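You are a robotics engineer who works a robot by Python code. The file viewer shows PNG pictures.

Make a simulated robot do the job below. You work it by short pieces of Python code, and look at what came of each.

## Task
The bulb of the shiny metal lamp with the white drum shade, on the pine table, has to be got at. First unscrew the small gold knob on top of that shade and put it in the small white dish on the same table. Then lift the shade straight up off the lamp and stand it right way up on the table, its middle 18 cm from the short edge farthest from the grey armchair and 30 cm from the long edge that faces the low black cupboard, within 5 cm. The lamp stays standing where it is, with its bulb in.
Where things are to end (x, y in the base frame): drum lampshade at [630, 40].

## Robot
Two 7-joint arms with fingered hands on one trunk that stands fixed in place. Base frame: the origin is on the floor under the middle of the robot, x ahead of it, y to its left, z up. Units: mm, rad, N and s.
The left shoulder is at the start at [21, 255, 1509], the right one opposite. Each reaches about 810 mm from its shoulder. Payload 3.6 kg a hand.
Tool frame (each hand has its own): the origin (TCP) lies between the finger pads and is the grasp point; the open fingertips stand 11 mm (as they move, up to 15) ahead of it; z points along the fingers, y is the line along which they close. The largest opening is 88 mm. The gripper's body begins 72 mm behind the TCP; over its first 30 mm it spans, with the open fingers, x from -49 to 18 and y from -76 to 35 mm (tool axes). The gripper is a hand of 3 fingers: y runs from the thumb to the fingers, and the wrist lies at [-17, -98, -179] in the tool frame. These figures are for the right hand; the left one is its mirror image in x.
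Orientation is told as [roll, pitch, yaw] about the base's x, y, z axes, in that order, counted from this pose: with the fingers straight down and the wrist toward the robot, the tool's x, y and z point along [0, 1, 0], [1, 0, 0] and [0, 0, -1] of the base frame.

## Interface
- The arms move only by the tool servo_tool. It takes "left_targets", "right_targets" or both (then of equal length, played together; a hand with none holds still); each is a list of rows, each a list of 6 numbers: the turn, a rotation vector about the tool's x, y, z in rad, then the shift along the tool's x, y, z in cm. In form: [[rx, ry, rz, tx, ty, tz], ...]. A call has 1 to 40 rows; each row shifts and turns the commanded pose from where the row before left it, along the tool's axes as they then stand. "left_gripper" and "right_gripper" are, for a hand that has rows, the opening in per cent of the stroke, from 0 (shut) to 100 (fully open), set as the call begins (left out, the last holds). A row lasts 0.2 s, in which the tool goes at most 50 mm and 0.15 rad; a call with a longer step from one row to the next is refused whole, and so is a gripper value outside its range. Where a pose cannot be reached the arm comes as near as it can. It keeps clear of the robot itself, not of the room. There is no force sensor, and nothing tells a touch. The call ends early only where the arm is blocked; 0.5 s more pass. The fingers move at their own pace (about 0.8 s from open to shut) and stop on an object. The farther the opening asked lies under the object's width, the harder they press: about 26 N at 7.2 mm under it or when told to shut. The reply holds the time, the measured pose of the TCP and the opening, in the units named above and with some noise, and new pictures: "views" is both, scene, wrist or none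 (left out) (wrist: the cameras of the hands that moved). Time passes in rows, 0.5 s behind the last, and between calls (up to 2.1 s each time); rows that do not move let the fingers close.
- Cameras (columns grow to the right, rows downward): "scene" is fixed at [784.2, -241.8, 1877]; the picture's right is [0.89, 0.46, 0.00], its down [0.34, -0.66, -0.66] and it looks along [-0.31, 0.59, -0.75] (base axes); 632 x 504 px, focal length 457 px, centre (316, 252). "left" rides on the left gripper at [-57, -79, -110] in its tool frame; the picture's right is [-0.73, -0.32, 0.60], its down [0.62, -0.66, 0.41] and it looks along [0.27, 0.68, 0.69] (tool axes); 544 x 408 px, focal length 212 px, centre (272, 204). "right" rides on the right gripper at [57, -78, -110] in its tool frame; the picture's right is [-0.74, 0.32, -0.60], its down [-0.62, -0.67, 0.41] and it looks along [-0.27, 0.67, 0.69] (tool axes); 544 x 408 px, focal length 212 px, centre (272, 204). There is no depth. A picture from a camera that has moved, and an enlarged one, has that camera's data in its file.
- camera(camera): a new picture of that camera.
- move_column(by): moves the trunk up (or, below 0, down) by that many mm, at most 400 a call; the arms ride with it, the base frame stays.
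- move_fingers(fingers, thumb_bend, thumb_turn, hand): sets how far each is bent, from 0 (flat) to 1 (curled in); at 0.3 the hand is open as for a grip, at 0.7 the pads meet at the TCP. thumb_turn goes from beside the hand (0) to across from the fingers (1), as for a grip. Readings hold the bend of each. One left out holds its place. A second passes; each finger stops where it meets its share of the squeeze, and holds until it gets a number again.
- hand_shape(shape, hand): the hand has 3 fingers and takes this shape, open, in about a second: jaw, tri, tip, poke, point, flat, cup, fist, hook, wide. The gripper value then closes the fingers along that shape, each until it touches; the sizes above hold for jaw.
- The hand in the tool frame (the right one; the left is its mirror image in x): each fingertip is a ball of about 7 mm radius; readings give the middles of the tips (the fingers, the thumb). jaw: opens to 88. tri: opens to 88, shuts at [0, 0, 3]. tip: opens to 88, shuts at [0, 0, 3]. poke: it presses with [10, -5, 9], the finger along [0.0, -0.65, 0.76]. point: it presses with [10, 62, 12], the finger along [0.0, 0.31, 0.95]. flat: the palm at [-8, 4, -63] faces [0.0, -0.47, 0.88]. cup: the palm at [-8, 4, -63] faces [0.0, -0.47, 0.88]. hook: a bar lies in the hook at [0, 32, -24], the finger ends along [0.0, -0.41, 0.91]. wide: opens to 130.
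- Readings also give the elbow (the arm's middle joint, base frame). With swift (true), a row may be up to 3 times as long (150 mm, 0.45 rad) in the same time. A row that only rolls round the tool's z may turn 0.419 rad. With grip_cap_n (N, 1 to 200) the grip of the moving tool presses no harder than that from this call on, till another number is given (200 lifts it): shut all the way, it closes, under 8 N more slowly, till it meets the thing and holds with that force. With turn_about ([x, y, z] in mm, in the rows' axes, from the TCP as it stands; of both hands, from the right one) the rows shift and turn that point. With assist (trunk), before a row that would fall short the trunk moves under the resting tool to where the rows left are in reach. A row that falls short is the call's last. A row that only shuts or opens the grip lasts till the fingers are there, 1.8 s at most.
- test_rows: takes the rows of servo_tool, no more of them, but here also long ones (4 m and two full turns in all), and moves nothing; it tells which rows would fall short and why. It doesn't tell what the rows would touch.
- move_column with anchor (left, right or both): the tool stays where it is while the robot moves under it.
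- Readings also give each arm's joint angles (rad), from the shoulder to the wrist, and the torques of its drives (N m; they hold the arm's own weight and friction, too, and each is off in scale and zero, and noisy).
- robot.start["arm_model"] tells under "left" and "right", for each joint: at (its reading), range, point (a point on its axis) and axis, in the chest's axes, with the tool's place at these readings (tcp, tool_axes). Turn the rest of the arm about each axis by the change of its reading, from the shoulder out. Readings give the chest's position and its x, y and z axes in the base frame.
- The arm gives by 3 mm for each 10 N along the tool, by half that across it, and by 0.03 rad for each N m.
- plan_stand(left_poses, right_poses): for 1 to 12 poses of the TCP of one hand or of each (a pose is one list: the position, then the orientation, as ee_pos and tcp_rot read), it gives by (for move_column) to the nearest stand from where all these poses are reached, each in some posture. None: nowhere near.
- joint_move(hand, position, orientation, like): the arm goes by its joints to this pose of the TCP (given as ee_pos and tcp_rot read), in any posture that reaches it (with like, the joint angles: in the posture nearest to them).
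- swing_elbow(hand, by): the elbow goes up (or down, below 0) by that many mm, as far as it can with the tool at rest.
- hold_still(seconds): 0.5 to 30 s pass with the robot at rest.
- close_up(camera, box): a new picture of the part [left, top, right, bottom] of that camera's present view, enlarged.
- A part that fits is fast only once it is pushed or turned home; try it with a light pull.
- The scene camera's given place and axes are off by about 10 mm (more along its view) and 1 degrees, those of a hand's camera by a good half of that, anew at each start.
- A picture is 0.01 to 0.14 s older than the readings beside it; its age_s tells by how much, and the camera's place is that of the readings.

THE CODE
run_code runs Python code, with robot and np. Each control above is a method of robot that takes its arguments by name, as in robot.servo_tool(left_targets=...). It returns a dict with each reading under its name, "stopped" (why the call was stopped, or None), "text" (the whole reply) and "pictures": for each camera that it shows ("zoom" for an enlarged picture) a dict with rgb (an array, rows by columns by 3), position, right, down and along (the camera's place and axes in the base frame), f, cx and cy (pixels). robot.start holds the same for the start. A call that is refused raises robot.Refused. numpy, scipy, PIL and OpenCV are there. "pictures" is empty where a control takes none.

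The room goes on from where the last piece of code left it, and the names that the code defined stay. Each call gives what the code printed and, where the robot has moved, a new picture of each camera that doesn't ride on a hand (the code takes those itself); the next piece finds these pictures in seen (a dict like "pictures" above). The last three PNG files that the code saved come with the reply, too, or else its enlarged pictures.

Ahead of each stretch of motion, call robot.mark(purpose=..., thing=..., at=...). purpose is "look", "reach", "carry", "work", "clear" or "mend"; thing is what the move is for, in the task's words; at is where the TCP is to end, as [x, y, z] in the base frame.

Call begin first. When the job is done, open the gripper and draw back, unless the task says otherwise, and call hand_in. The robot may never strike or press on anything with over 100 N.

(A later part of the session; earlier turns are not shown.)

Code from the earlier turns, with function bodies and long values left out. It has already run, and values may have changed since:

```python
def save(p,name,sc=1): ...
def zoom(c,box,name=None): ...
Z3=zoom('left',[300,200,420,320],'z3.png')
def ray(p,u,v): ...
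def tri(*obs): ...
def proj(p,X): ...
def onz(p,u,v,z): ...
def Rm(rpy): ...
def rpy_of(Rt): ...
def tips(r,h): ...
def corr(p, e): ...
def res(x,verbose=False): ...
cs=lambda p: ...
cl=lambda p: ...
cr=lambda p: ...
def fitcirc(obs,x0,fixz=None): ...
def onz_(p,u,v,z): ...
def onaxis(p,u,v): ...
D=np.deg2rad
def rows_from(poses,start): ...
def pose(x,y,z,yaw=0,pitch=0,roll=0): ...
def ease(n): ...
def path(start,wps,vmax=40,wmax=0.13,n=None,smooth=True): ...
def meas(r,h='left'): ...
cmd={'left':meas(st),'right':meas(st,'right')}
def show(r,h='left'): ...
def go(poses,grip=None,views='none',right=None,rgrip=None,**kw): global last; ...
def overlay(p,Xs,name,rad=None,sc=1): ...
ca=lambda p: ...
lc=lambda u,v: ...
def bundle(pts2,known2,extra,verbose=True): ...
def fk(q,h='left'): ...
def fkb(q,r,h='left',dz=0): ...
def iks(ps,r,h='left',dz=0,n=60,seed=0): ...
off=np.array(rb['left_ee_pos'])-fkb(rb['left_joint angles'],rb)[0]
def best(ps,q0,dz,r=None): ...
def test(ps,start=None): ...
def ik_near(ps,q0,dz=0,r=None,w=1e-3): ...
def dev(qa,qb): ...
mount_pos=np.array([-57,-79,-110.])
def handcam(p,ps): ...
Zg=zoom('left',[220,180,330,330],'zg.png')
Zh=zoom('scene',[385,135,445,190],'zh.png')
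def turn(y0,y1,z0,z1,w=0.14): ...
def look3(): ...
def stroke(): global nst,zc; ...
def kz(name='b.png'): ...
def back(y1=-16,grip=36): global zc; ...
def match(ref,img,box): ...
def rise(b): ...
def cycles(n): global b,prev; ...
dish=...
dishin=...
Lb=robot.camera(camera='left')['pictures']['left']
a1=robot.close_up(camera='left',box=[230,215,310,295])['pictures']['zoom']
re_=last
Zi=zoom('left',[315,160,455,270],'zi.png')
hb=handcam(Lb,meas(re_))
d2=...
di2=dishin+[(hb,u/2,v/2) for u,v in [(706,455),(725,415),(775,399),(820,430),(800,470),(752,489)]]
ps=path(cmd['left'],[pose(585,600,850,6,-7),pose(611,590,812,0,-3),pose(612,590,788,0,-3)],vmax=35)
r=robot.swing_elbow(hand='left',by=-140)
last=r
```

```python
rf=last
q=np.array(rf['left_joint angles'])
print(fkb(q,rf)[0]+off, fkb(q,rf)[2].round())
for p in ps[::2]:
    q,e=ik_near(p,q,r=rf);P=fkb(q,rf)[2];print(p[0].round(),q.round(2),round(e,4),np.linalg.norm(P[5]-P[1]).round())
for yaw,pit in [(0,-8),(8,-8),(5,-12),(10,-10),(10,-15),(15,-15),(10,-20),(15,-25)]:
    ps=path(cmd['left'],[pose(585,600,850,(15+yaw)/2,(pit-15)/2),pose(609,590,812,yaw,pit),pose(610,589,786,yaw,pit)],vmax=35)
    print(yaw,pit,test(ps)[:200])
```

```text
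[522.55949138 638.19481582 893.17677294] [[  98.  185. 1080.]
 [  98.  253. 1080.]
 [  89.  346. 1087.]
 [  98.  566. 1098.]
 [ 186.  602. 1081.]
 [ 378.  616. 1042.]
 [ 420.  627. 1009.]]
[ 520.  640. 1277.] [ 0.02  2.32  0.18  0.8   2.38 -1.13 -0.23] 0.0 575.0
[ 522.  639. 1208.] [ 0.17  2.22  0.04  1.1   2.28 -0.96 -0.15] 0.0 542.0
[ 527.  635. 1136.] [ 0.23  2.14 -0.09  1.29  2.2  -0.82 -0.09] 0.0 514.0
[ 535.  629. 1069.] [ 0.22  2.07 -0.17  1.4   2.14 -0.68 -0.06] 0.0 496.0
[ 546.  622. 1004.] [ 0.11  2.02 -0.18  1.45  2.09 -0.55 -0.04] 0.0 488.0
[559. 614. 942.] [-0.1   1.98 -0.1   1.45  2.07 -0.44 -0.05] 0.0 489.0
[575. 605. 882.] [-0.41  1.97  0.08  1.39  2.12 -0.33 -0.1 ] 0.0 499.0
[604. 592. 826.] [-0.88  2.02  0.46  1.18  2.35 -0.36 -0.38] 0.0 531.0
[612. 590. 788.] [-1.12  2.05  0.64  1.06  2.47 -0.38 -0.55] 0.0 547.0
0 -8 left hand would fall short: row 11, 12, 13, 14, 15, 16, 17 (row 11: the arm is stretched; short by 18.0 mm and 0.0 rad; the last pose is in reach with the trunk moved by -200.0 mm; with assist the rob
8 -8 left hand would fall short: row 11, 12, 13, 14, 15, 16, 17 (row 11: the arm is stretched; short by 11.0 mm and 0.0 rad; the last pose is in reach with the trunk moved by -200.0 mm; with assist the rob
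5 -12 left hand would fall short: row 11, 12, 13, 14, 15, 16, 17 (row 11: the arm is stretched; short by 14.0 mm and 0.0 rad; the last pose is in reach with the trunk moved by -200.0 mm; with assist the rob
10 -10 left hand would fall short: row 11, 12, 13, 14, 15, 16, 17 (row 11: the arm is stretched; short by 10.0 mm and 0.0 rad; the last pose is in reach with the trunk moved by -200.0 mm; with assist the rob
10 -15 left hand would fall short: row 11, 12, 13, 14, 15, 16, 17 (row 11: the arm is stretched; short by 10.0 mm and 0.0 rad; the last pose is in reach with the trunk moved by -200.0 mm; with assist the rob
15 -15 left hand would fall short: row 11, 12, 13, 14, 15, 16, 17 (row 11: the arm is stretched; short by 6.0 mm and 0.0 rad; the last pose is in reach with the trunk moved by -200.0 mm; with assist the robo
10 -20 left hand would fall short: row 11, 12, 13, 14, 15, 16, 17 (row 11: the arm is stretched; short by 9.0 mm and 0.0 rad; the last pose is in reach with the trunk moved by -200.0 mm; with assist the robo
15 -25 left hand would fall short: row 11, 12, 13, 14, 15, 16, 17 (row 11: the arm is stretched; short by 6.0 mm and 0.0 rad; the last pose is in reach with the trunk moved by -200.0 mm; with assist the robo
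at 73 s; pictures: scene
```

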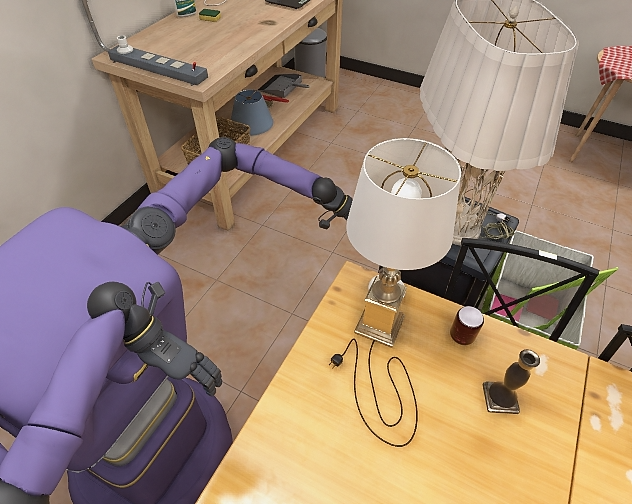

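```python
cmd['left']=pose(520.6,640.3,893,15,-15);cmd['right']=meas(rf,'right')
_go=go
def go(poses,**kw):
    for h in ('left','right'): assert np.linalg.norm(cmd[h][0]-last[h+'_ee_pos'])<10,(h,'stored pose is stale')
    return _go(poses,**kw)
ps=path(cmd['left'],[pose(585,602,850,6,-6),pose(611,590,815,0,0),pose(612,589,792,0,0)],vmax=30)
print(len(ps),robot.test_rows(left_targets=rows_from(ps,cmd['left']))['text'])
q=np.array(rf['left_joint angles'])
for p in ps:
    q,e=ik_near(p,q,r=rf);P=fkb(q,rf)[2];print(p[0].round(),q.round(2),round(e,4),np.linalg.norm(P[5]-P[1]).round(),(p[0]+p[1]@mount_pos).round())
# knob in the tool frame
idp=(np.zeros(3),np.eye(3));hk=handcam(a1,idp)
for nm,(u,v) in dict(tip=(211,173),bulge=(274,197),foot=(352,228)).items():
    o,d=ray(hk,u,v);t=(np.array([0,0.5])-o[:2])@d[:2]/(d[:2]@d[:2]);print(nm,(o+t*d).round(1))
```

```text
7 every row is in reach
left fingertips at the last pose, as now bent (base frame): [[623.0, 579.0, 788.0], [623.0, 599.0, 788.0], [596.0, 589.0, 789.0]]
[529. 635. 890.] [ 1.09  1.66 -1.07  1.57  1.36 -0.53  0.34] 0.0 465.0 [443. 555. 977.]
[548. 623. 879.] [ 1.11  1.56 -1.04  1.51  1.39 -0.61  0.25] 0.0 478.0 [463. 547. 971.]
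[569. 610. 864.] [ 1.15  1.45 -1.03  1.41  1.42 -0.69  0.13] 0.0 495.0 [485. 540. 961.]
[589. 600. 847.] [ 1.18  1.34 -1.03  1.29  1.45 -0.77  0.01] 0.0 515.0 [505. 535. 949.]
[608. 592. 825.] [ 1.23  1.21 -1.03  1.12  1.48 -0.85 -0.15] 0.0 540.0 [527. 532. 933.]
[612. 589. 803.] [ 1.22  1.16 -1.03  1.04  1.51 -0.85 -0.22] 0.0 550.0 [533. 532. 913.]
[612. 589. 792.] [ 1.2   1.15 -1.04  1.02  1.52 -0.83 -0.23] 0.0 552.0 [533. 532. 902.]
tip [  0.1   0.5 -14.3]
bulge [-0.2  0.6 -1.2]
foot [-0.4  0.8 17.8]
at 73 s; pictures: scene
```

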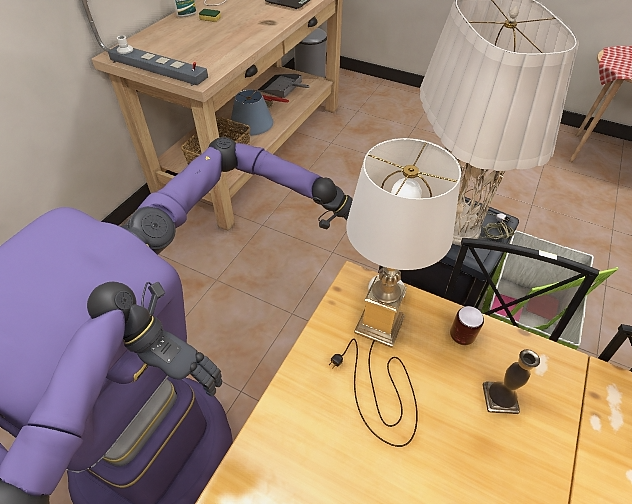

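```python
robot.mark(purpose='carry',thing='small gold knob to the small white dish',at=[612,589,787])
r=go(ps);rg=r
Lc=robot.camera(camera='left')['pictures']['left'];save(Lc,'lc.png',2)
Zj=zoom('left',[215,170,385,330],'zj.png')
```

```text
t 75.1 stop None pos [610.8, 589.8, 791.4] rpy [-0.1  0.1 -0.2] w 12.0 tips [[-10.0, 11.8, 3.2], [9.4, 12.6, 3.2], [0.5, -14.7, 2.1]]
  q [1.182, 1.117, -1.026, 0.99, 1.51, -0.815, -0.251] tau [8.99, 8.13, 5.37, 0.16, 0.38, 0.27, 0.17] elbow [233.6, 523.0, 1015.0] chest [77.0, 1.9, 1092.0]
zj.png (408, 544, 3) {'position': array([531.9, 530.7, 901.6]), 'right': array([-0.3212, -0.7344, -0.5978]), 'down': array([-0.6644,  0.6245, -0.4104]), 'along': array([ 0.6748,  0.2655, -0.6886]), 'f': 541.7, 'cx': 200.6, 'cy': 86.7, 'age_s': 0.05}
at 75 s; pictures: scene, lc.png, zj.png
```

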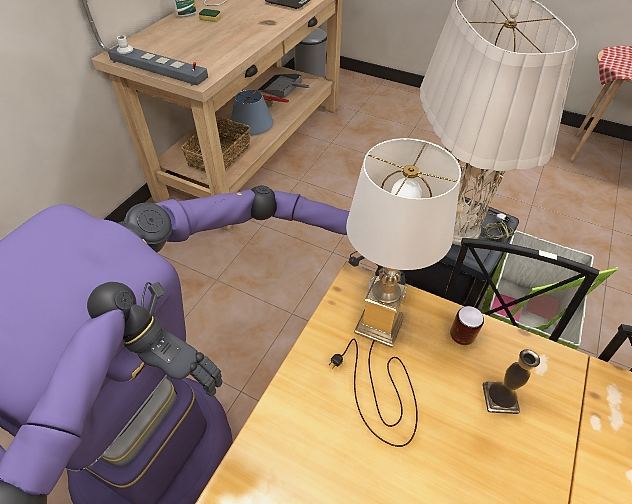

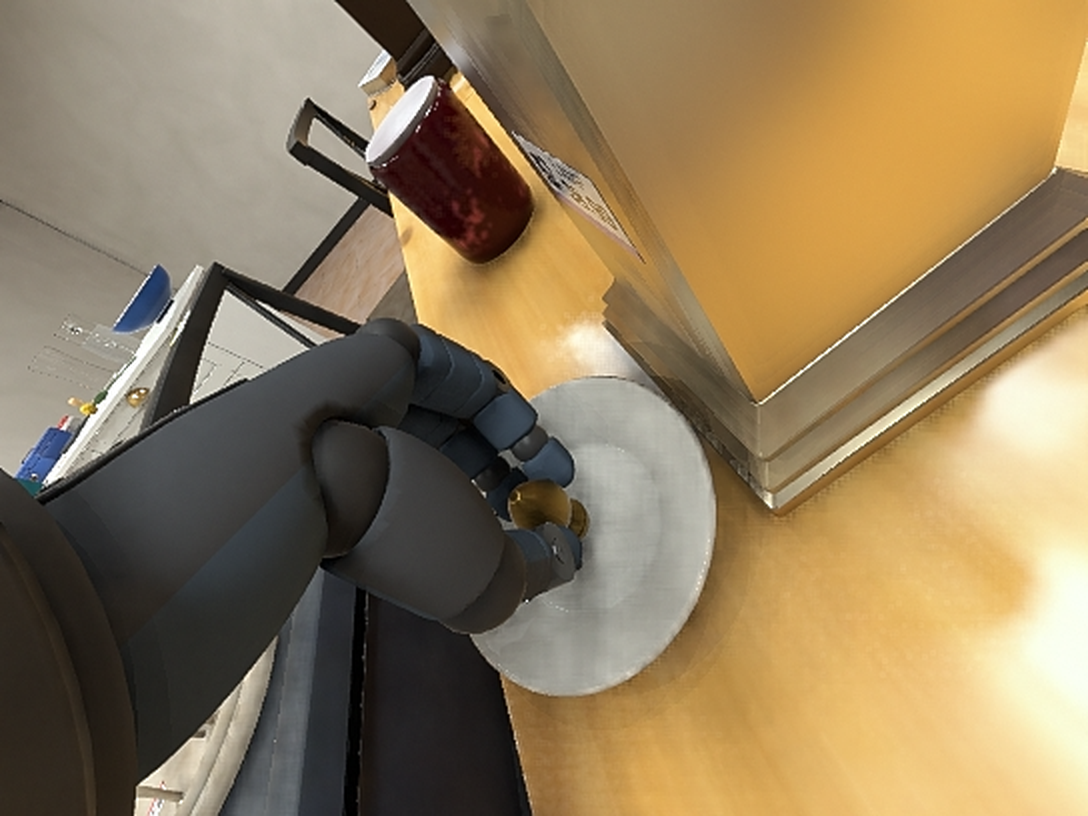

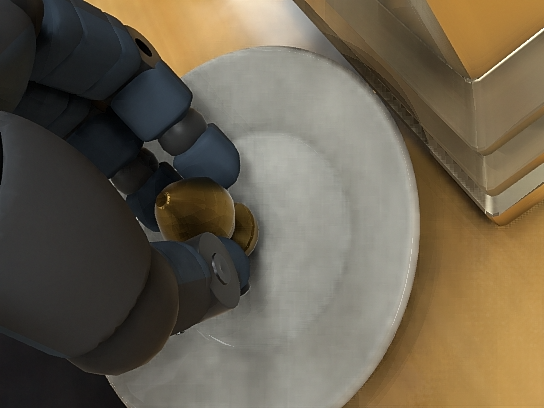

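```python
hj=handcam(Zj,meas(rg));hi=handcam(Zi,meas(re_));hc=handcam(Lc,meas(rg))
print('C',tri((hc,778/2,516/2),(hb,903/2,448/2)))
inner=[(hj,u,v) for u,v in [(262,130),(310,145),(345,190),(352,250),(335,300),(290,342),(240,347),(205,332)]]+[(hi,u,v) for u,v in [(153,255),(170,198),(215,160),(280,145),(345,165),(366,215),(335,272),(280,305),(225,313),(175,295)]]
print('inner',fitcirc(inner,[612,589,765,31]))
rim=[(hj,u,v) for u,v in [(215,58),(275,46),(345,66),(400,135),(420,225),(405,310),(360,390)]]+[(hi,u,v) for u,v in [(70,250),(100,160),(180,92),(300,61),(400,90),(443,185),(400,275),(300,345),(200,366),(110,332)]]
print('rim',fitcirc(rim,[612,589,780,55]))
```

```text
C (array([576.6, 530.5, 763.3]), [0.4, 0.4])
inner (array([609.8, 586.6, 769.1,  31.6]), array([ 1.1, -0.6, -0.7, -0.3,  0.1,  0.3, -0.3,  0.1,  0.2, -0.2, -0.4,
       -0.7,  0.7,  1. , -0. , -0.5, -0.2,  0.4]))
rim (array([612.3, 587.7, 781.3,  55. ]), array([ 0.8,  0.1, -0.2, -1.1, -0.6, -0.3,  0.4, -0.5, -0.1, -0.4, -0.1,
        0.7,  0.8, -0.1, -0.3,  0.8,  0. ]))
at 75 s; pictures: none, as the robot has not moved
```

```python
p=pose(612,589,788.5,0,0)
r=go(path(cmd['left'],[p],vmax=4,n=2))
robot.mark(purpose='clear',thing='small gold knob in the dish',at=[530,632,900])
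ps=[p,p]+path(p,[pose(611,590,825,0,0),pose(585,602,860,6,-6),pose(535,635,900,15,-12)],vmax=35)
print(test(ps))
r=go(ps,grip=40)
Ld=robot.camera(camera='left')['pictures']['left'];save(Ld,'ld.png',2)
u,v=proj(handcam(Ld,meas(r)),[612,589,775])
Zk=zoom('left',[int(u-70),int(v-55),int(u+70),int(v+55)],'zk.png')
```

```text
t 75.7 stop None pos [611.4, 588.9, 789.4] rpy [-0.1  0.1 -0.1] w 12.0 tips [[-10.0, 11.8, 3.2], [9.4, 12.6, 3.2], [0.5, -14.7, 2.1]]
  q [1.178, 1.11, -1.025, 0.977, 1.513, -0.808, -0.26] tau [7.72, 7.91, 4.86, 0.07, 0.34, 0.36, 0.13] elbow [234.1, 523.5, 1014.3] chest [77.0, 1.9, 1092.0]
every row is in reach
t 79.2 stop None pos [535.6, 634.9, 899.3] rpy [ -0.3 -12.1  14.9] w 35.3 tips [[-9.5, 24.3, 4.3], [10.3, 24.9, 4.4], [0.4, -24.7, 3.7]]
  q [1.075, 1.593, -1.005, 1.52, 1.344, -0.613, 0.328] tau [4.75, 10.43, 6.54, -1.02, 0.04, 0.39, 0.18] elbow [115.5, 565.6, 1089.6] chest [76.6, 2.1, 1092.0]
zk.png (408, 544, 3) {'position': array([455. , 553.8, 989.3]), 'right': array([ 0.0106, -0.7592, -0.6508]), 'down': array([-0.7028,  0.4573, -0.5449]), 'along': array([ 0.7113,  0.4632, -0.5286]), 'f': 787.9, 'cx': -95.2, 'cy': 115.0, 'age_s': 0.042}
at 79 s; pictures: scene, ld.png, zk.png
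```

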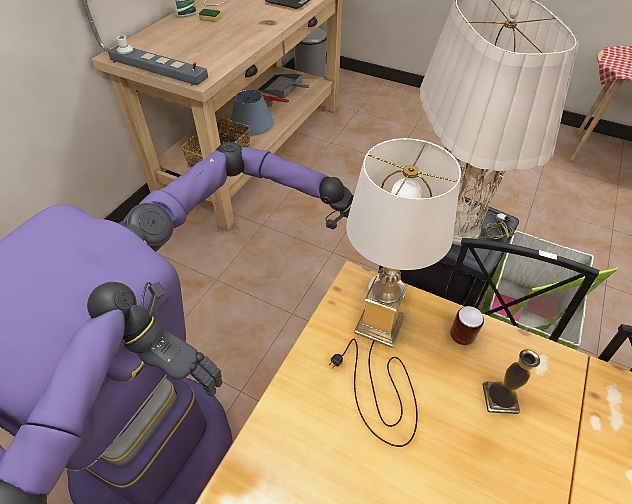

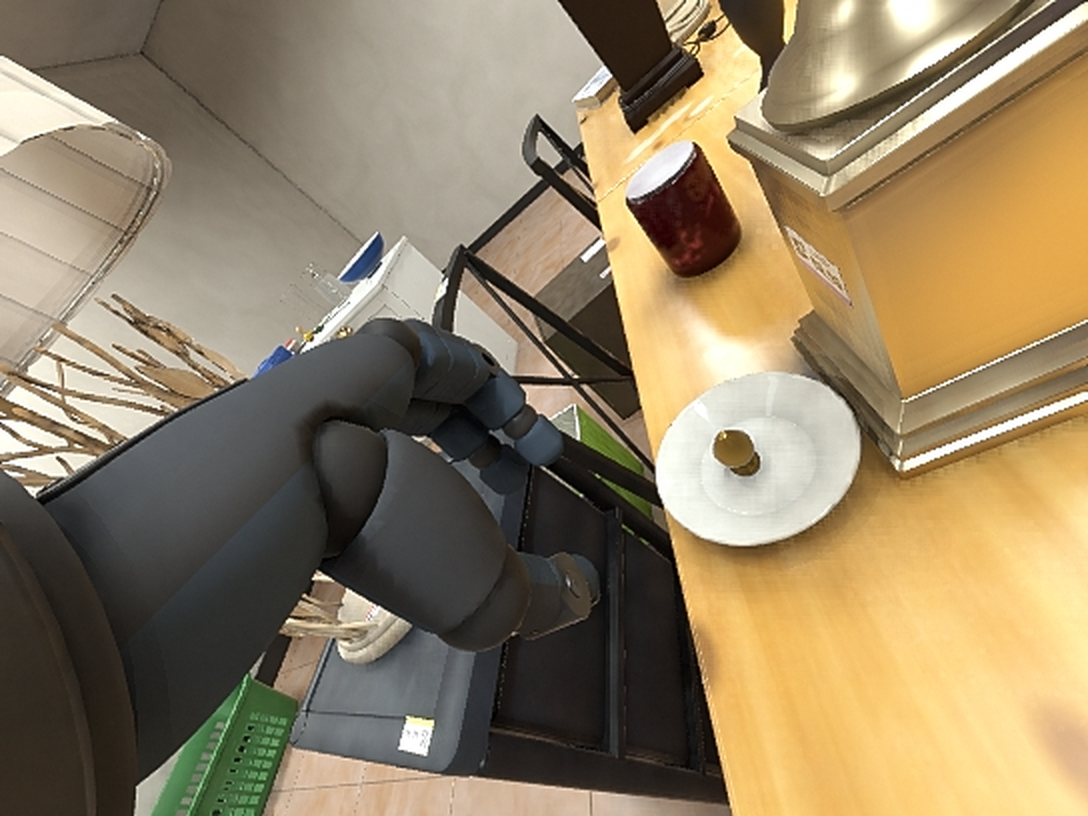

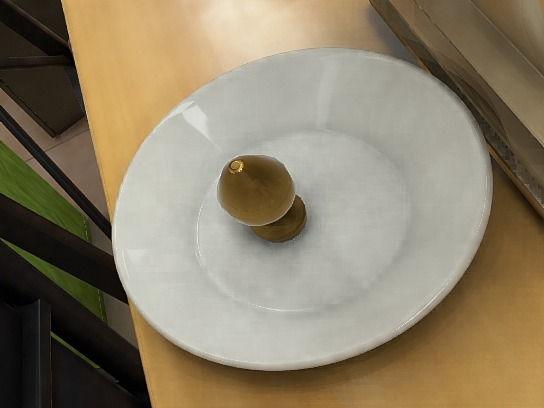

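```python
def onplane(p,u,v,ps,x0):
    o,d=ray(p,u,v);o=ps[1].T@(o-ps[0]);d=ps[1].T@d;return (o+d*(x0-o[0])/d[0]).round(1)
pd_=pose(634.3,476,1334.3,-15.8)
Zs=dict(cs(Zh))
print('closed on knob, scene')
for n,(u,v,x0) in dict(PIP=(420,225,-19),DIP=(352,263,-10),tip=(312,287,-10),MCP=(440,8,-10),thIP=(186,136,-10),thtip=(228,200,0),thMP=(205,0,0)).items(): print(n,onplane(Zs,u,v,pd_,x0))
hg=handcam(Zg,pd_)
print('closed on knob, hand')
for n,(u,v,x0) in dict(PIP=(203,32,-19),DIP=(250,113,-10),tip=(275,141,-10),thIP=(290,265,-10)).items(): print(n,onplane(hg,u,v,pd_,x0))
print(tri((Zs,420,225),(hg,203,32)),pd_[1].T@(tri((Zs,420,225),(hg,203,32))[0]-pd_[0]))
print(tri((Zs,186,136),(hg,290,265)),pd_[1].T@(tri((Zs,186,136),(hg,290,265))[0]-pd_[0]))
print('open 48')
for n,(u,v,x0) in dict(PIP=(947/2,456/2,-19),DIP=(838/2,585/2,-10),tip=(785/2,660/2,-10),MCP=(875/2,10/2,-10),thIP=(260/2,205/2,-10)).items(): print(n,onplane(Zs,u,v,pd_,x0))
# inner outline of finger 1 (closed on the knob)
for u,v in [(278,272),(300,253),(330,237),(345,215),(385,190),(386,120),(386,40)]: print((u,v),onplane(Zs,u,v,pd_,-14))
Zs2=zoom('scene',[350,125,475,225],'zs2.png')
```

```text
closed on knob, scene
PIP [-19.   36.5 -29.8]
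DIP [-10.   19.5  -6.5]
tip [-10.   11.9   3.6]
MCP [-10.   25.9 -69.5]
thIP [-10.  -23.  -15.7]
thtip [  0.  -16.4   2.2]
thMP [  0.  -30.  -39.8]
closed on knob, hand
PIP [-19.   27.2 -32.7]
DIP [-10.   20.5  -7. ]
tip [-10.   13.8   0.7]
thIP [-10.  -26.8 -17.3]
(array([ 663.4,  451.4, 1361.2]), [0.3, 0.3]) [-15.74720745  34.69863769 -26.9       ]
(array([ 608.5,  475.3, 1347.7]), [0.3, 0.3]) [ -7.69838297 -24.63462806 -13.4       ]
open 48
PIP [-19.   47.5 -34.9]
DIP [-10.   35.2  -7.7]
tip [-10.   31.5   3.7]
MCP [-10.   25.2 -69.9]
thIP [-10.  -37.2 -16.8]
(278, 272) [-14.    5.8   0.8]
(300, 253) [-14.    9.8  -6.1]
(330, 237) [-14.   15.6 -13.1]
(345, 215) [-14.   17.8 -19.6]
(385, 190) [-14.   25.1 -29.5]
(386, 120) [-14.   22.  -44.3]
(386, 40) [-14.   18.4 -60.8]
zs2.png (504, 632, 3) {'position': array([ 784.2, -241.8, 1877. ]), 'right': array([0.8881, 0.4597, 0.    ]), 'down': array([ 0.3434, -0.6634, -0.6648]), 'along': array([-0.3056,  0.5904, -0.747 ]), 'f': 2301.8, 'cx': -170.4, 'cy': 640.1, 'age_s': 0.056}
at 79 s; pictures: zs2.png
```

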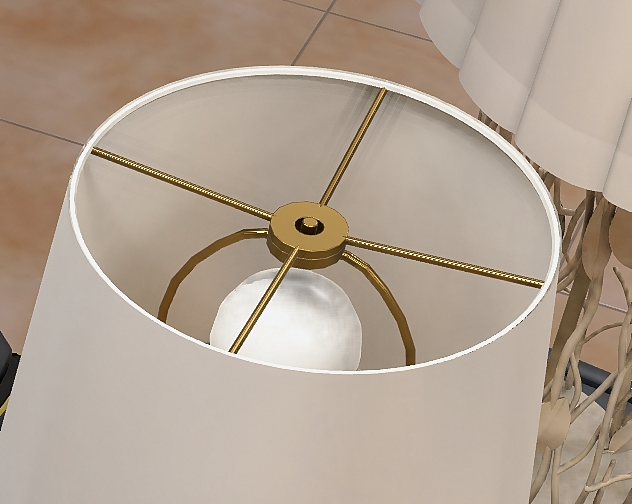

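```python
robot.mark(purpose='reach',thing='drum lampshade',at=[552,428,1290])
r=robot.move_column(by=220);last=r;show(r);show(r,'right');print(r['chest axes'],r['trunk travel left (down, up)'])
rh=r
def sync(r):
    for h in ('left','right'):
        t=robot.test_rows(**{h+'_targets':[[0]*6]})
        key=[k for k in t if 'fingertips at the last' in k and k.startswith(h)][0]
        d=(np.array(t[key])-tips(r,h)).mean(0);print(h,'cmd-meas',d.round(1))
        m=meas(r,h);cmd[h]=(m[0]+d,m[1])
sync(r)
```

```text
t 82.4 stop None pos [536.4, 635.3, 1117.5] rpy [ -0.2 -12.1  14.9] w 35.3 tips [[-9.5, 24.3, 4.3], [10.3, 24.9, 4.4], [0.4, -24.7, 3.7]]
  q [0.756, 1.304, -0.574, 1.293, 1.197, -0.817, 0.18] tau [7.06, 12.15, 5.79, 0.98, 0.04, 0.41, 0.23] elbow [116.6, 550.2, 1254.5] chest [18.0, 2.3, 1310.2]
t 82.4 stop None pos [413.9, 11.9, 1301.8] rpy [-0.1  0.   0. ] w 87.8 tips [[9.8, 51.0, 3.1], [-9.9, 50.8, 2.9], [0.5, -50.1, 0.5]]
  q [2.026, 0.215, -1.429, 1.843, -1.768, 1.717, -1.543] tau [11.77, 1.52, 8.27, -1.01, -0.54, 0.05, 0.1] elbow [320.3, -294.3, 1441.1] chest [18.0, 2.3, 1310.2]
[[0.9991, -0.0001, -0.0415], [0.0, 1.0, -0.0015], [0.0415, 0.0015, 0.9991]] [-454.0, 304.0]
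left cmd-meas [-1.9 -0.6  2.5]
right cmd-meas [-2.1 -1.   2. ]
at 82 s; pictures: scene
```

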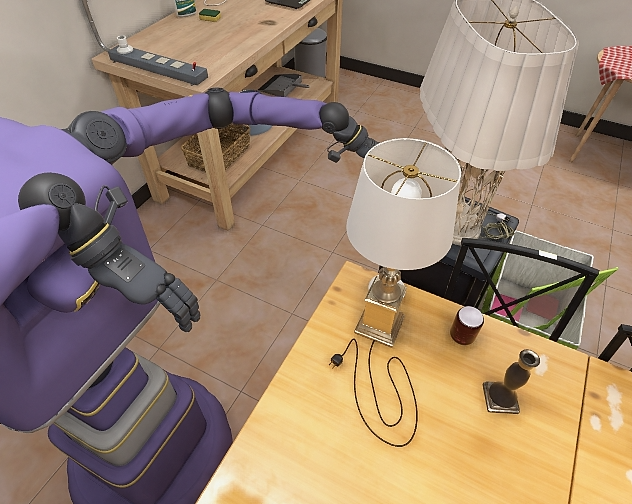

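```python
cmd['left']=(cmd['left'][0],Rm([0,D(-12),D(15)]));cmd['right']=(cmd['right'][0],Rm([0,0,0]))
tp=[(cs(Zs2),u,v) for u,v in [(69,200),(102,128),(180,82),(280,65),(400,84),(500,137),(562,240),(533,310),(450,360),(350,373),(230,355),(121,294)]]
print(fitcirc(tp,[635,477,1317,91],1317.),onz(cs(Zs2),308,226,1310))
SC=np.array([635.5,476.5])
def shade_grip(c,ztop,yaw,pitch=-15,depth=27,rad=94):
    Rt=Rm([0,D(pitch),D(yaw)]);e=np.array([np.cos(D(yaw)),np.sin(D(yaw))])
    P=np.r_[np.array(c)-rad*e,ztop-depth];return (P-3*Rt[:,2],Rt)
G=shade_grip(SC,1317,30);print(G[0])
up=lambda p,dz:(p[0]+[0,0,dz],p[1])
app=path(cmd['left'],[pose(526,618,1265,18,-13),pose(530,545,1355,24,-14),up(G,68)],vmax=45)
app+=path(app[-1],[G],vmax=25)
rp=path(cmd['right'],[(cmd['right'][0]+[-10,-240,0],cmd['right'][1])],n=len(app))
print(len(app))
for p in app: print(p[0].round(),np.hypot(*(p[0][:2]-SC)).round())
T=shade_grip([630,40],762+172,0)
for Ty in [0,-15,15]:
    T=shade_grip([630,40],762+172,Ty)
    chain=app+[up(G,100),up(G,215),up(shade_grip([630,330],1317,20),215),up(shade_grip([630,170],1317,10),150),up(T,300),up(T,100),T,up(T,80)]
    rr=rp+[rp[-1]]*(len(chain)-len(rp))
    print(Ty,robot.test_rows(left_targets=rows_from(chain,cmd['left']),right_targets=rows_from(rr,cmd['right']))['text'])
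```

```text
(array([ 635.3,  478.2, 1317. ,   91.7]), array([ 0.6, -0.8, -0.7,  0.8,  0.5, -0.4,  0.1, -0.4,  0.1, -0.3,  0.4,
        0. ])) [ 634.8  476.5 1310. ]
[ 553.42118044  429.11177143 1292.89777748]
16
[ 533.  634. 1136.] 188.0
[ 530.  633. 1172.] 188.0
[ 527.  628. 1213.] 186.0
[ 526.  621. 1250.] 181.0
[ 526.  610. 1288.] 173.0
[ 527.  585. 1327.] 153.0
[ 529.  554. 1353.] 131.0
[ 533.  521. 1357.] 112.0
[ 541.  482. 1360.] 95.0
[ 550.  445. 1361.] 92.0
[ 553.  429. 1361.] 95.0
[ 553.  429. 1354.] 95.0
[ 553.  429. 1337.] 95.0
[ 553.  429. 1317.] 95.0
[ 553.  429. 1300.] 95.0
[ 553.  429. 1293.] 95.0
0 every row is in reach
left fingertips at the last pose, as now bent (base frame): [[559.0, 31.0, 992.0], [559.0, 51.0, 992.0], [510.0, 41.0, 980.0]]
right fingertips at the last pose, as now bent (base frame): [[453.0, -219.0, 1301.0], [453.0, -239.0, 1301.0], [351.0, -229.0, 1303.0]]
-15 every row is in reach
left fingertips at the last pose, as now bent (base frame): [[559.0, 49.0, 992.0], [564.0, 68.0, 992.0], [514.0, 71.0, 980.0]]
right fingertips at the last pose, as now bent (base frame): [[453.0, -219.0, 1301.0], [453.0, -239.0, 1301.0], [351.0, -229.0, 1303.0]]
15 every row is in reach
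left fingertips at the last pose, as now bent (base frame): [[564.0, 13.0, 992.0], [559.0, 32.0, 992.0], [514.0, 10.0, 980.0]]
right fingertips at the last pose, as now bent (base frame): [[453.0, -219.0, 1301.0], [453.0, -239.0, 1301.0], [351.0, -229.0, 1303.0]]
at 82 s; pictures: scene
```

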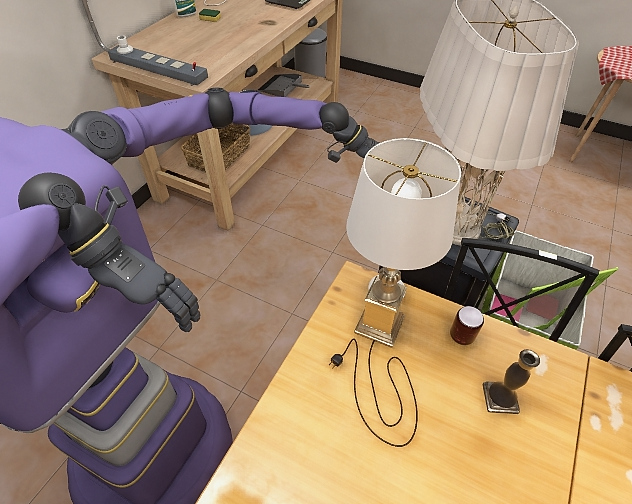

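```python
SC=np.array([635.2,477.2]);G=shade_grip(SC,1317,30)
app=path(cmd['left'],[pose(526,618,1265,18,-13),pose(530,545,1358,24,-14),up(G,68)],vmax=45)
app+=path(app[-1],[G],vmax=25)
rp=path(cmd['right'],[(cmd['right'][0]+[-10,-240,0],cmd['right'][1])],n=len(app))
robot.mark(purpose='reach',thing='drum lampshade',at=[float(x) for x in G[0].round()])
r=go(app,right=rp,grip=46);ri=r;show(r,'right')
print([l for l in r['text'].split('\n') if 'reach' in l or 'short' in l])
Le=robot.camera(camera='left')['pictures']['left'];save(Le,'le.png',2)
Zl=zoom('scene',[310,100,480,235],'zl.png');save(Zl,'zl.png',2)
Re=robot.camera(camera='right')['pictures']['right'];save(Re,'re.png',2)
```

```text
t 86.8 stop None pos [554.4, 430.3, 1293.1] rpy [ -0.1 -15.   29.9] w 39.1 tips [[-9.8, 26.7, 4.1], [10.8, 26.6, 3.9], [0.0, -28.2, 3.1]]
  q [1.278, 0.969, -0.668, 1.782, 0.646, -1.724, 0.866] tau [8.9, 4.66, 4.74, 0.18, -0.4, 0.41, 0.18] elbow [223.1, 503.2, 1271.7] chest [18.6, 0.3, 1310.9]
t 86.8 stop None pos [402.4, -230.1, 1304.8] rpy [ 0.  -0.1  0. ] w 87.8 tips [[9.8, 51.0, 3.1], [-9.9, 50.8, 2.9], [0.5, -50.1, 0.5]]
  q [1.967, 1.009, -1.314, 2.231, -1.689, 1.67, -1.944] tau [9.36, -2.23, 7.12, -1.16, -0.56, -0.35, 0.07] elbow [209.9, -503.4, 1383.6] chest [18.6, 0.3, 1310.9]
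[]
zl.png (504, 632, 3) {'position': array([ 784.2, -241.8, 1877. ]), 'right': array([0.8881, 0.4597, 0.    ]), 'down': array([ 0.3434, -0.6634, -0.6648]), 'along': array([-0.3056,  0.5904, -0.747 ]), 'f': 1697.9, 'cx': 22.3, 'cy': 566.1, 'age_s': 0.042}
at 87 s; pictures: scene, le.png, zl.png, re.png
```

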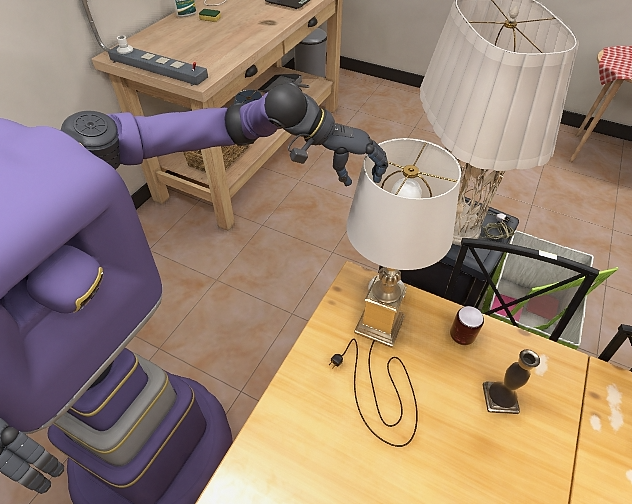

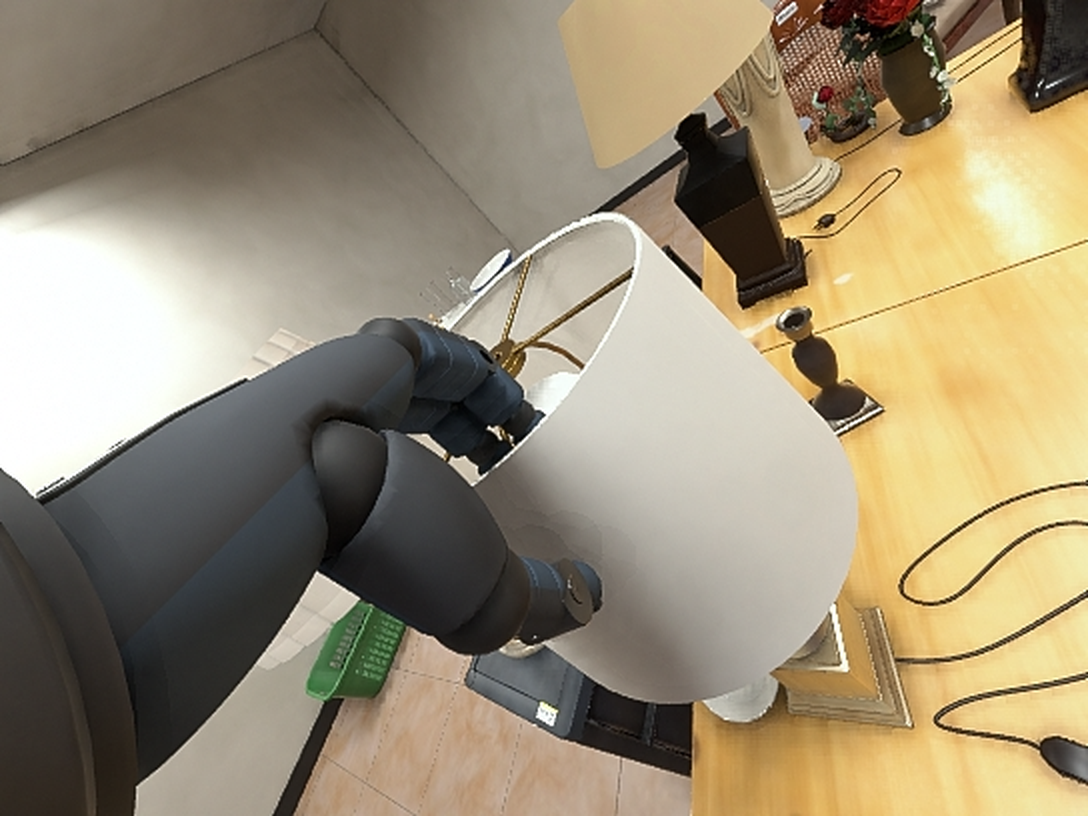

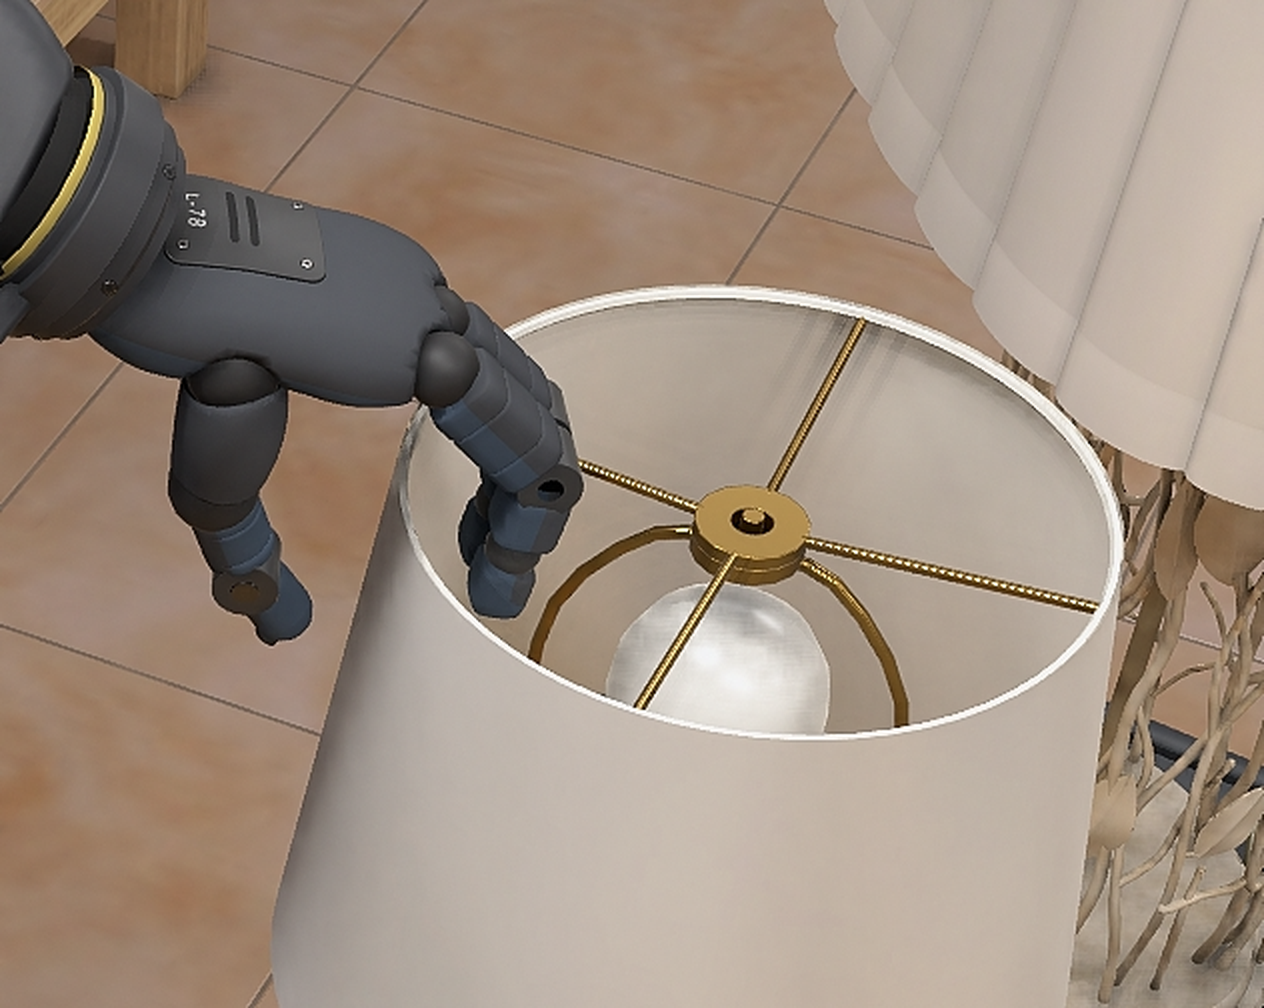

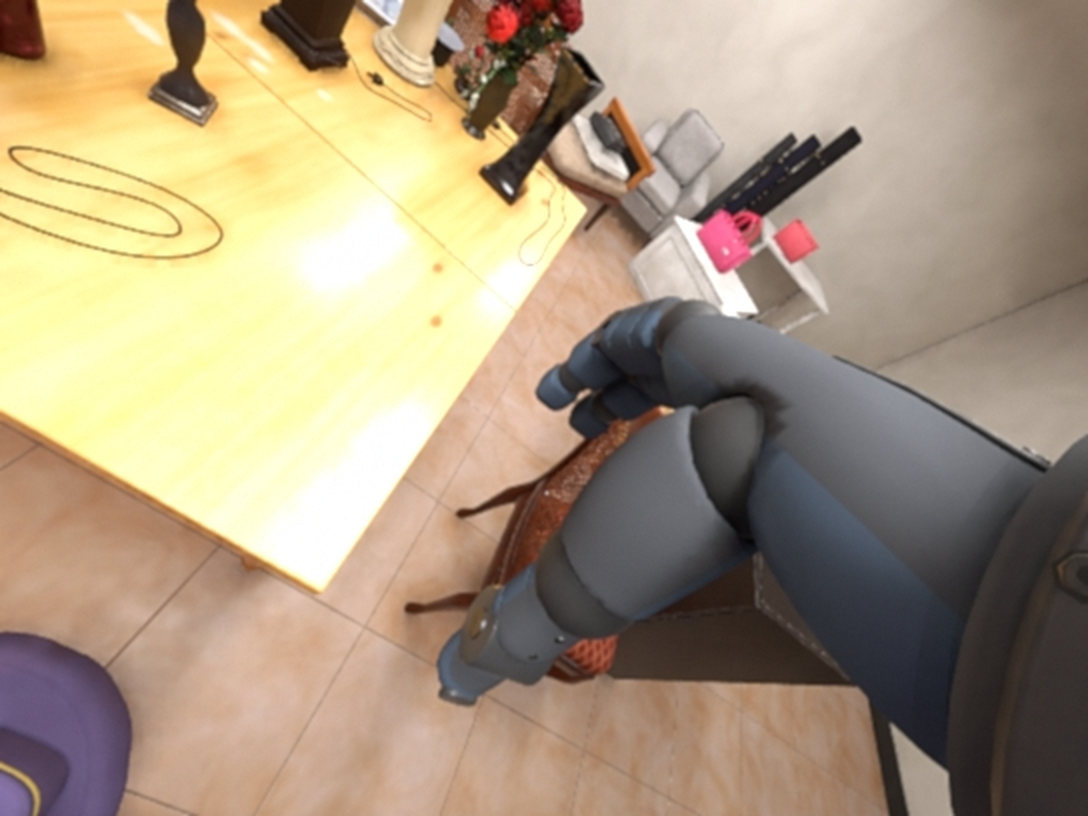

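```python
robot.mark(purpose='carry',thing='drum lampshade',at=[537,40,910])
r=go([G,G,G],grip=0);rj=r
Lf=robot.camera(camera='left')['pictures']['left'];save(Lf,'lf.png',2)
Zm=zoom('scene',[310,100,480,235]);save(Zm,'zm.png',2)
```

```text
t 89.1 stop None pos [554.2, 430.0, 1291.6] rpy [  0.  -14.9  29.9] w 2.0 tips [[-10.2, 5.0, 3.8], [10.7, 5.6, 2.9], [0.1, -8.0, 0.5]]
  q [1.278, 0.969, -0.668, 1.78, 0.648, -1.726, 0.866] tau [10.09, 4.16, 5.4, 0.61, -0.46, 0.39, 0.19] elbow [223.1, 503.2, 1271.7] chest [18.9, 0.4, 1310.9]
None (504, 632, 3) {'position': array([ 784.2, -241.8, 1877. ]), 'right': array([0.8881, 0.4597, 0.    ]), 'down': array([ 0.3434, -0.6634, -0.6648]), 'along': array([-0.3056,  0.5904, -0.747 ]), 'f': 1697.9, 'cx': 22.3, 'cy': 566.1, 'age_s': 0.064}
at 89 s; pictures: scene, lf.png, zm.png
```

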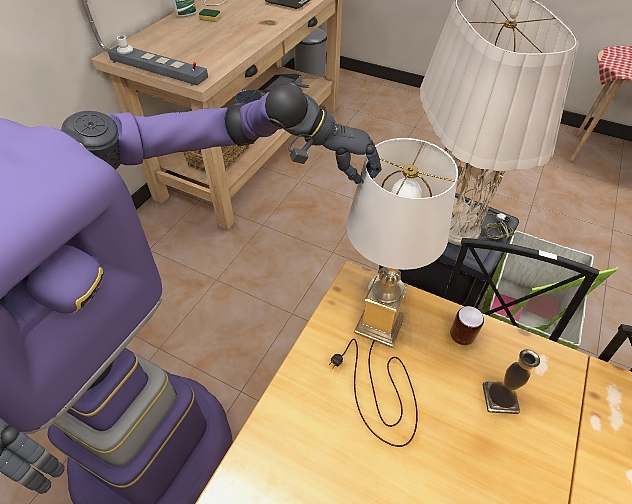

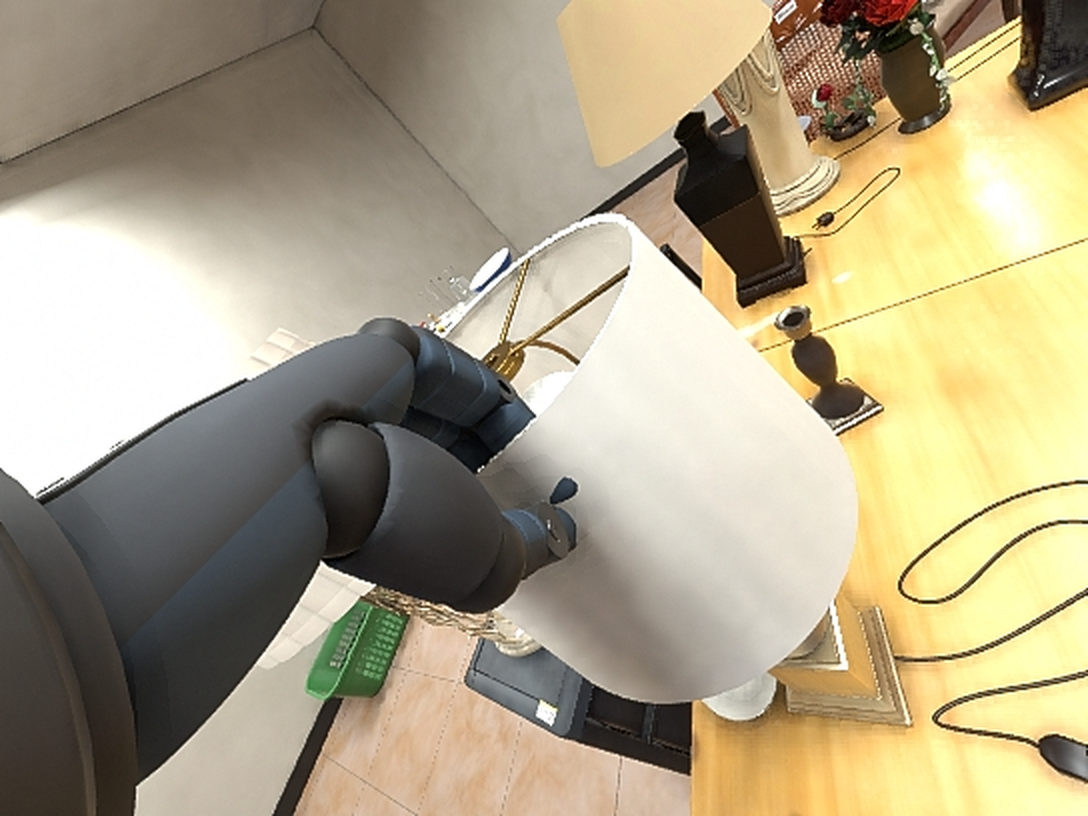

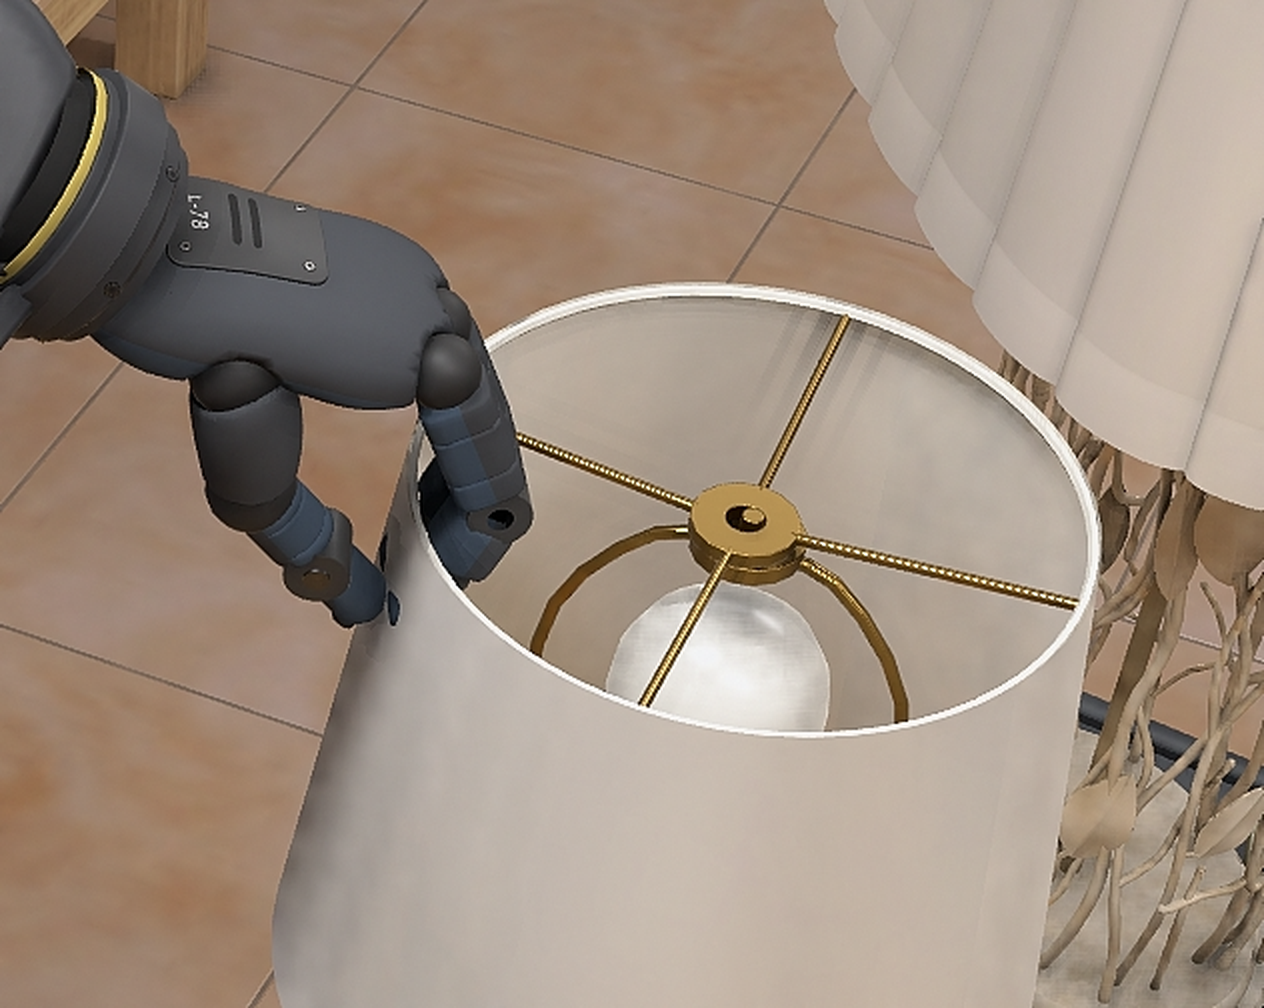

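```python
r=go([G,G],grip=0,grip_cap_n=14);print(r['text'])
Zn=zoom('scene',[310,100,480,235]);save(Zn,'zn.png',2)
```

```text
t 90.0 stop None pos [554.2, 430.0, 1291.9] rpy [  0.  -14.9  29.9] w 1.7 tips [[-9.9, 7.1, 2.8], [10.1, 7.5, 2.8], [0.3, -7.3, 1.9]]
  q [1.278, 0.969, -0.668, 1.78, 0.648, -1.726, 0.866] tau [9.78, 4.72, 5.16, 0.69, -0.45, 0.37, 0.21] elbow [223.1, 503.2, 1271.7] chest [18.9, 0.4, 1310.9]
time_s: 90.0
left_ee_pos: [554.2, 430.0, 1291.9]
left_tcp_rot: [0.0, -0.26, 0.522]
left_gripper_width: 1.7
left_shape: jaw
left_bend: [0.7, 0.68, 1.0]
left_fingertips: [[-9.9, 7.1, 2.8], [10.1, 7.5, 2.8], [0.3, -7.3, 1.9]]
left_joint angles: [1.278, 0.969, -0.668, 1.78, 0.648, -1.726, 0.866]
left_joint torques: [9.78, 4.72, 5.16, 0.69, -0.45, 0.37, 0.21]
left_elbow: [223.1, 503.2, 1271.7]
right_ee_pos: [402.6, -230.1, 1304.8]
right_tcp_rot: [0.0, -0.002, 0.0]
right_gripper_width: 87.8
right_shape: jaw
right_bend: [0.3, 0.3, 0.97]
right_fingertips: [[9.8, 51.0, 3.1], [-9.9, 50.8, 2.9], [0.5, -50.1, 0.5]]
right_joint angles: [1.967, 1.009, -1.314, 2.231, -1.689, 1.67, -1.944]
right_joint torques: [8.86, -2.73, 6.6, -1.5, -0.6, -0.32, 0.06]
right_elbow: [209.9, -503.4, 1383.6]
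left joints allow a turn about the tool's z of: [2.269, -2.269]
trunk travel left (down, up): [-454.0, 304.0]
chest position: [18.9, 0.4, 1310.9]
chest axes: [[0.9991, 0.0, -0.0417], [0.0, 1.0, -0.0003], [0.0417, 0.0003, 0.9991]]
None (504, 632, 3) {'position': array([ 784.2, -241.8, 1877. ]), 'right': array([0.8881, 0.4597, 0.    ]), 'down': array([ 0.3434, -0.6634, -0.6648]), 'along': array([-0.3056,  0.5904, -0.747 ]), 'f': 1697.9, 'cx': 22.3, 'cy': 566.1, 'age_s': 0.095}
at 90 s; pictures: scene, zn.png
```

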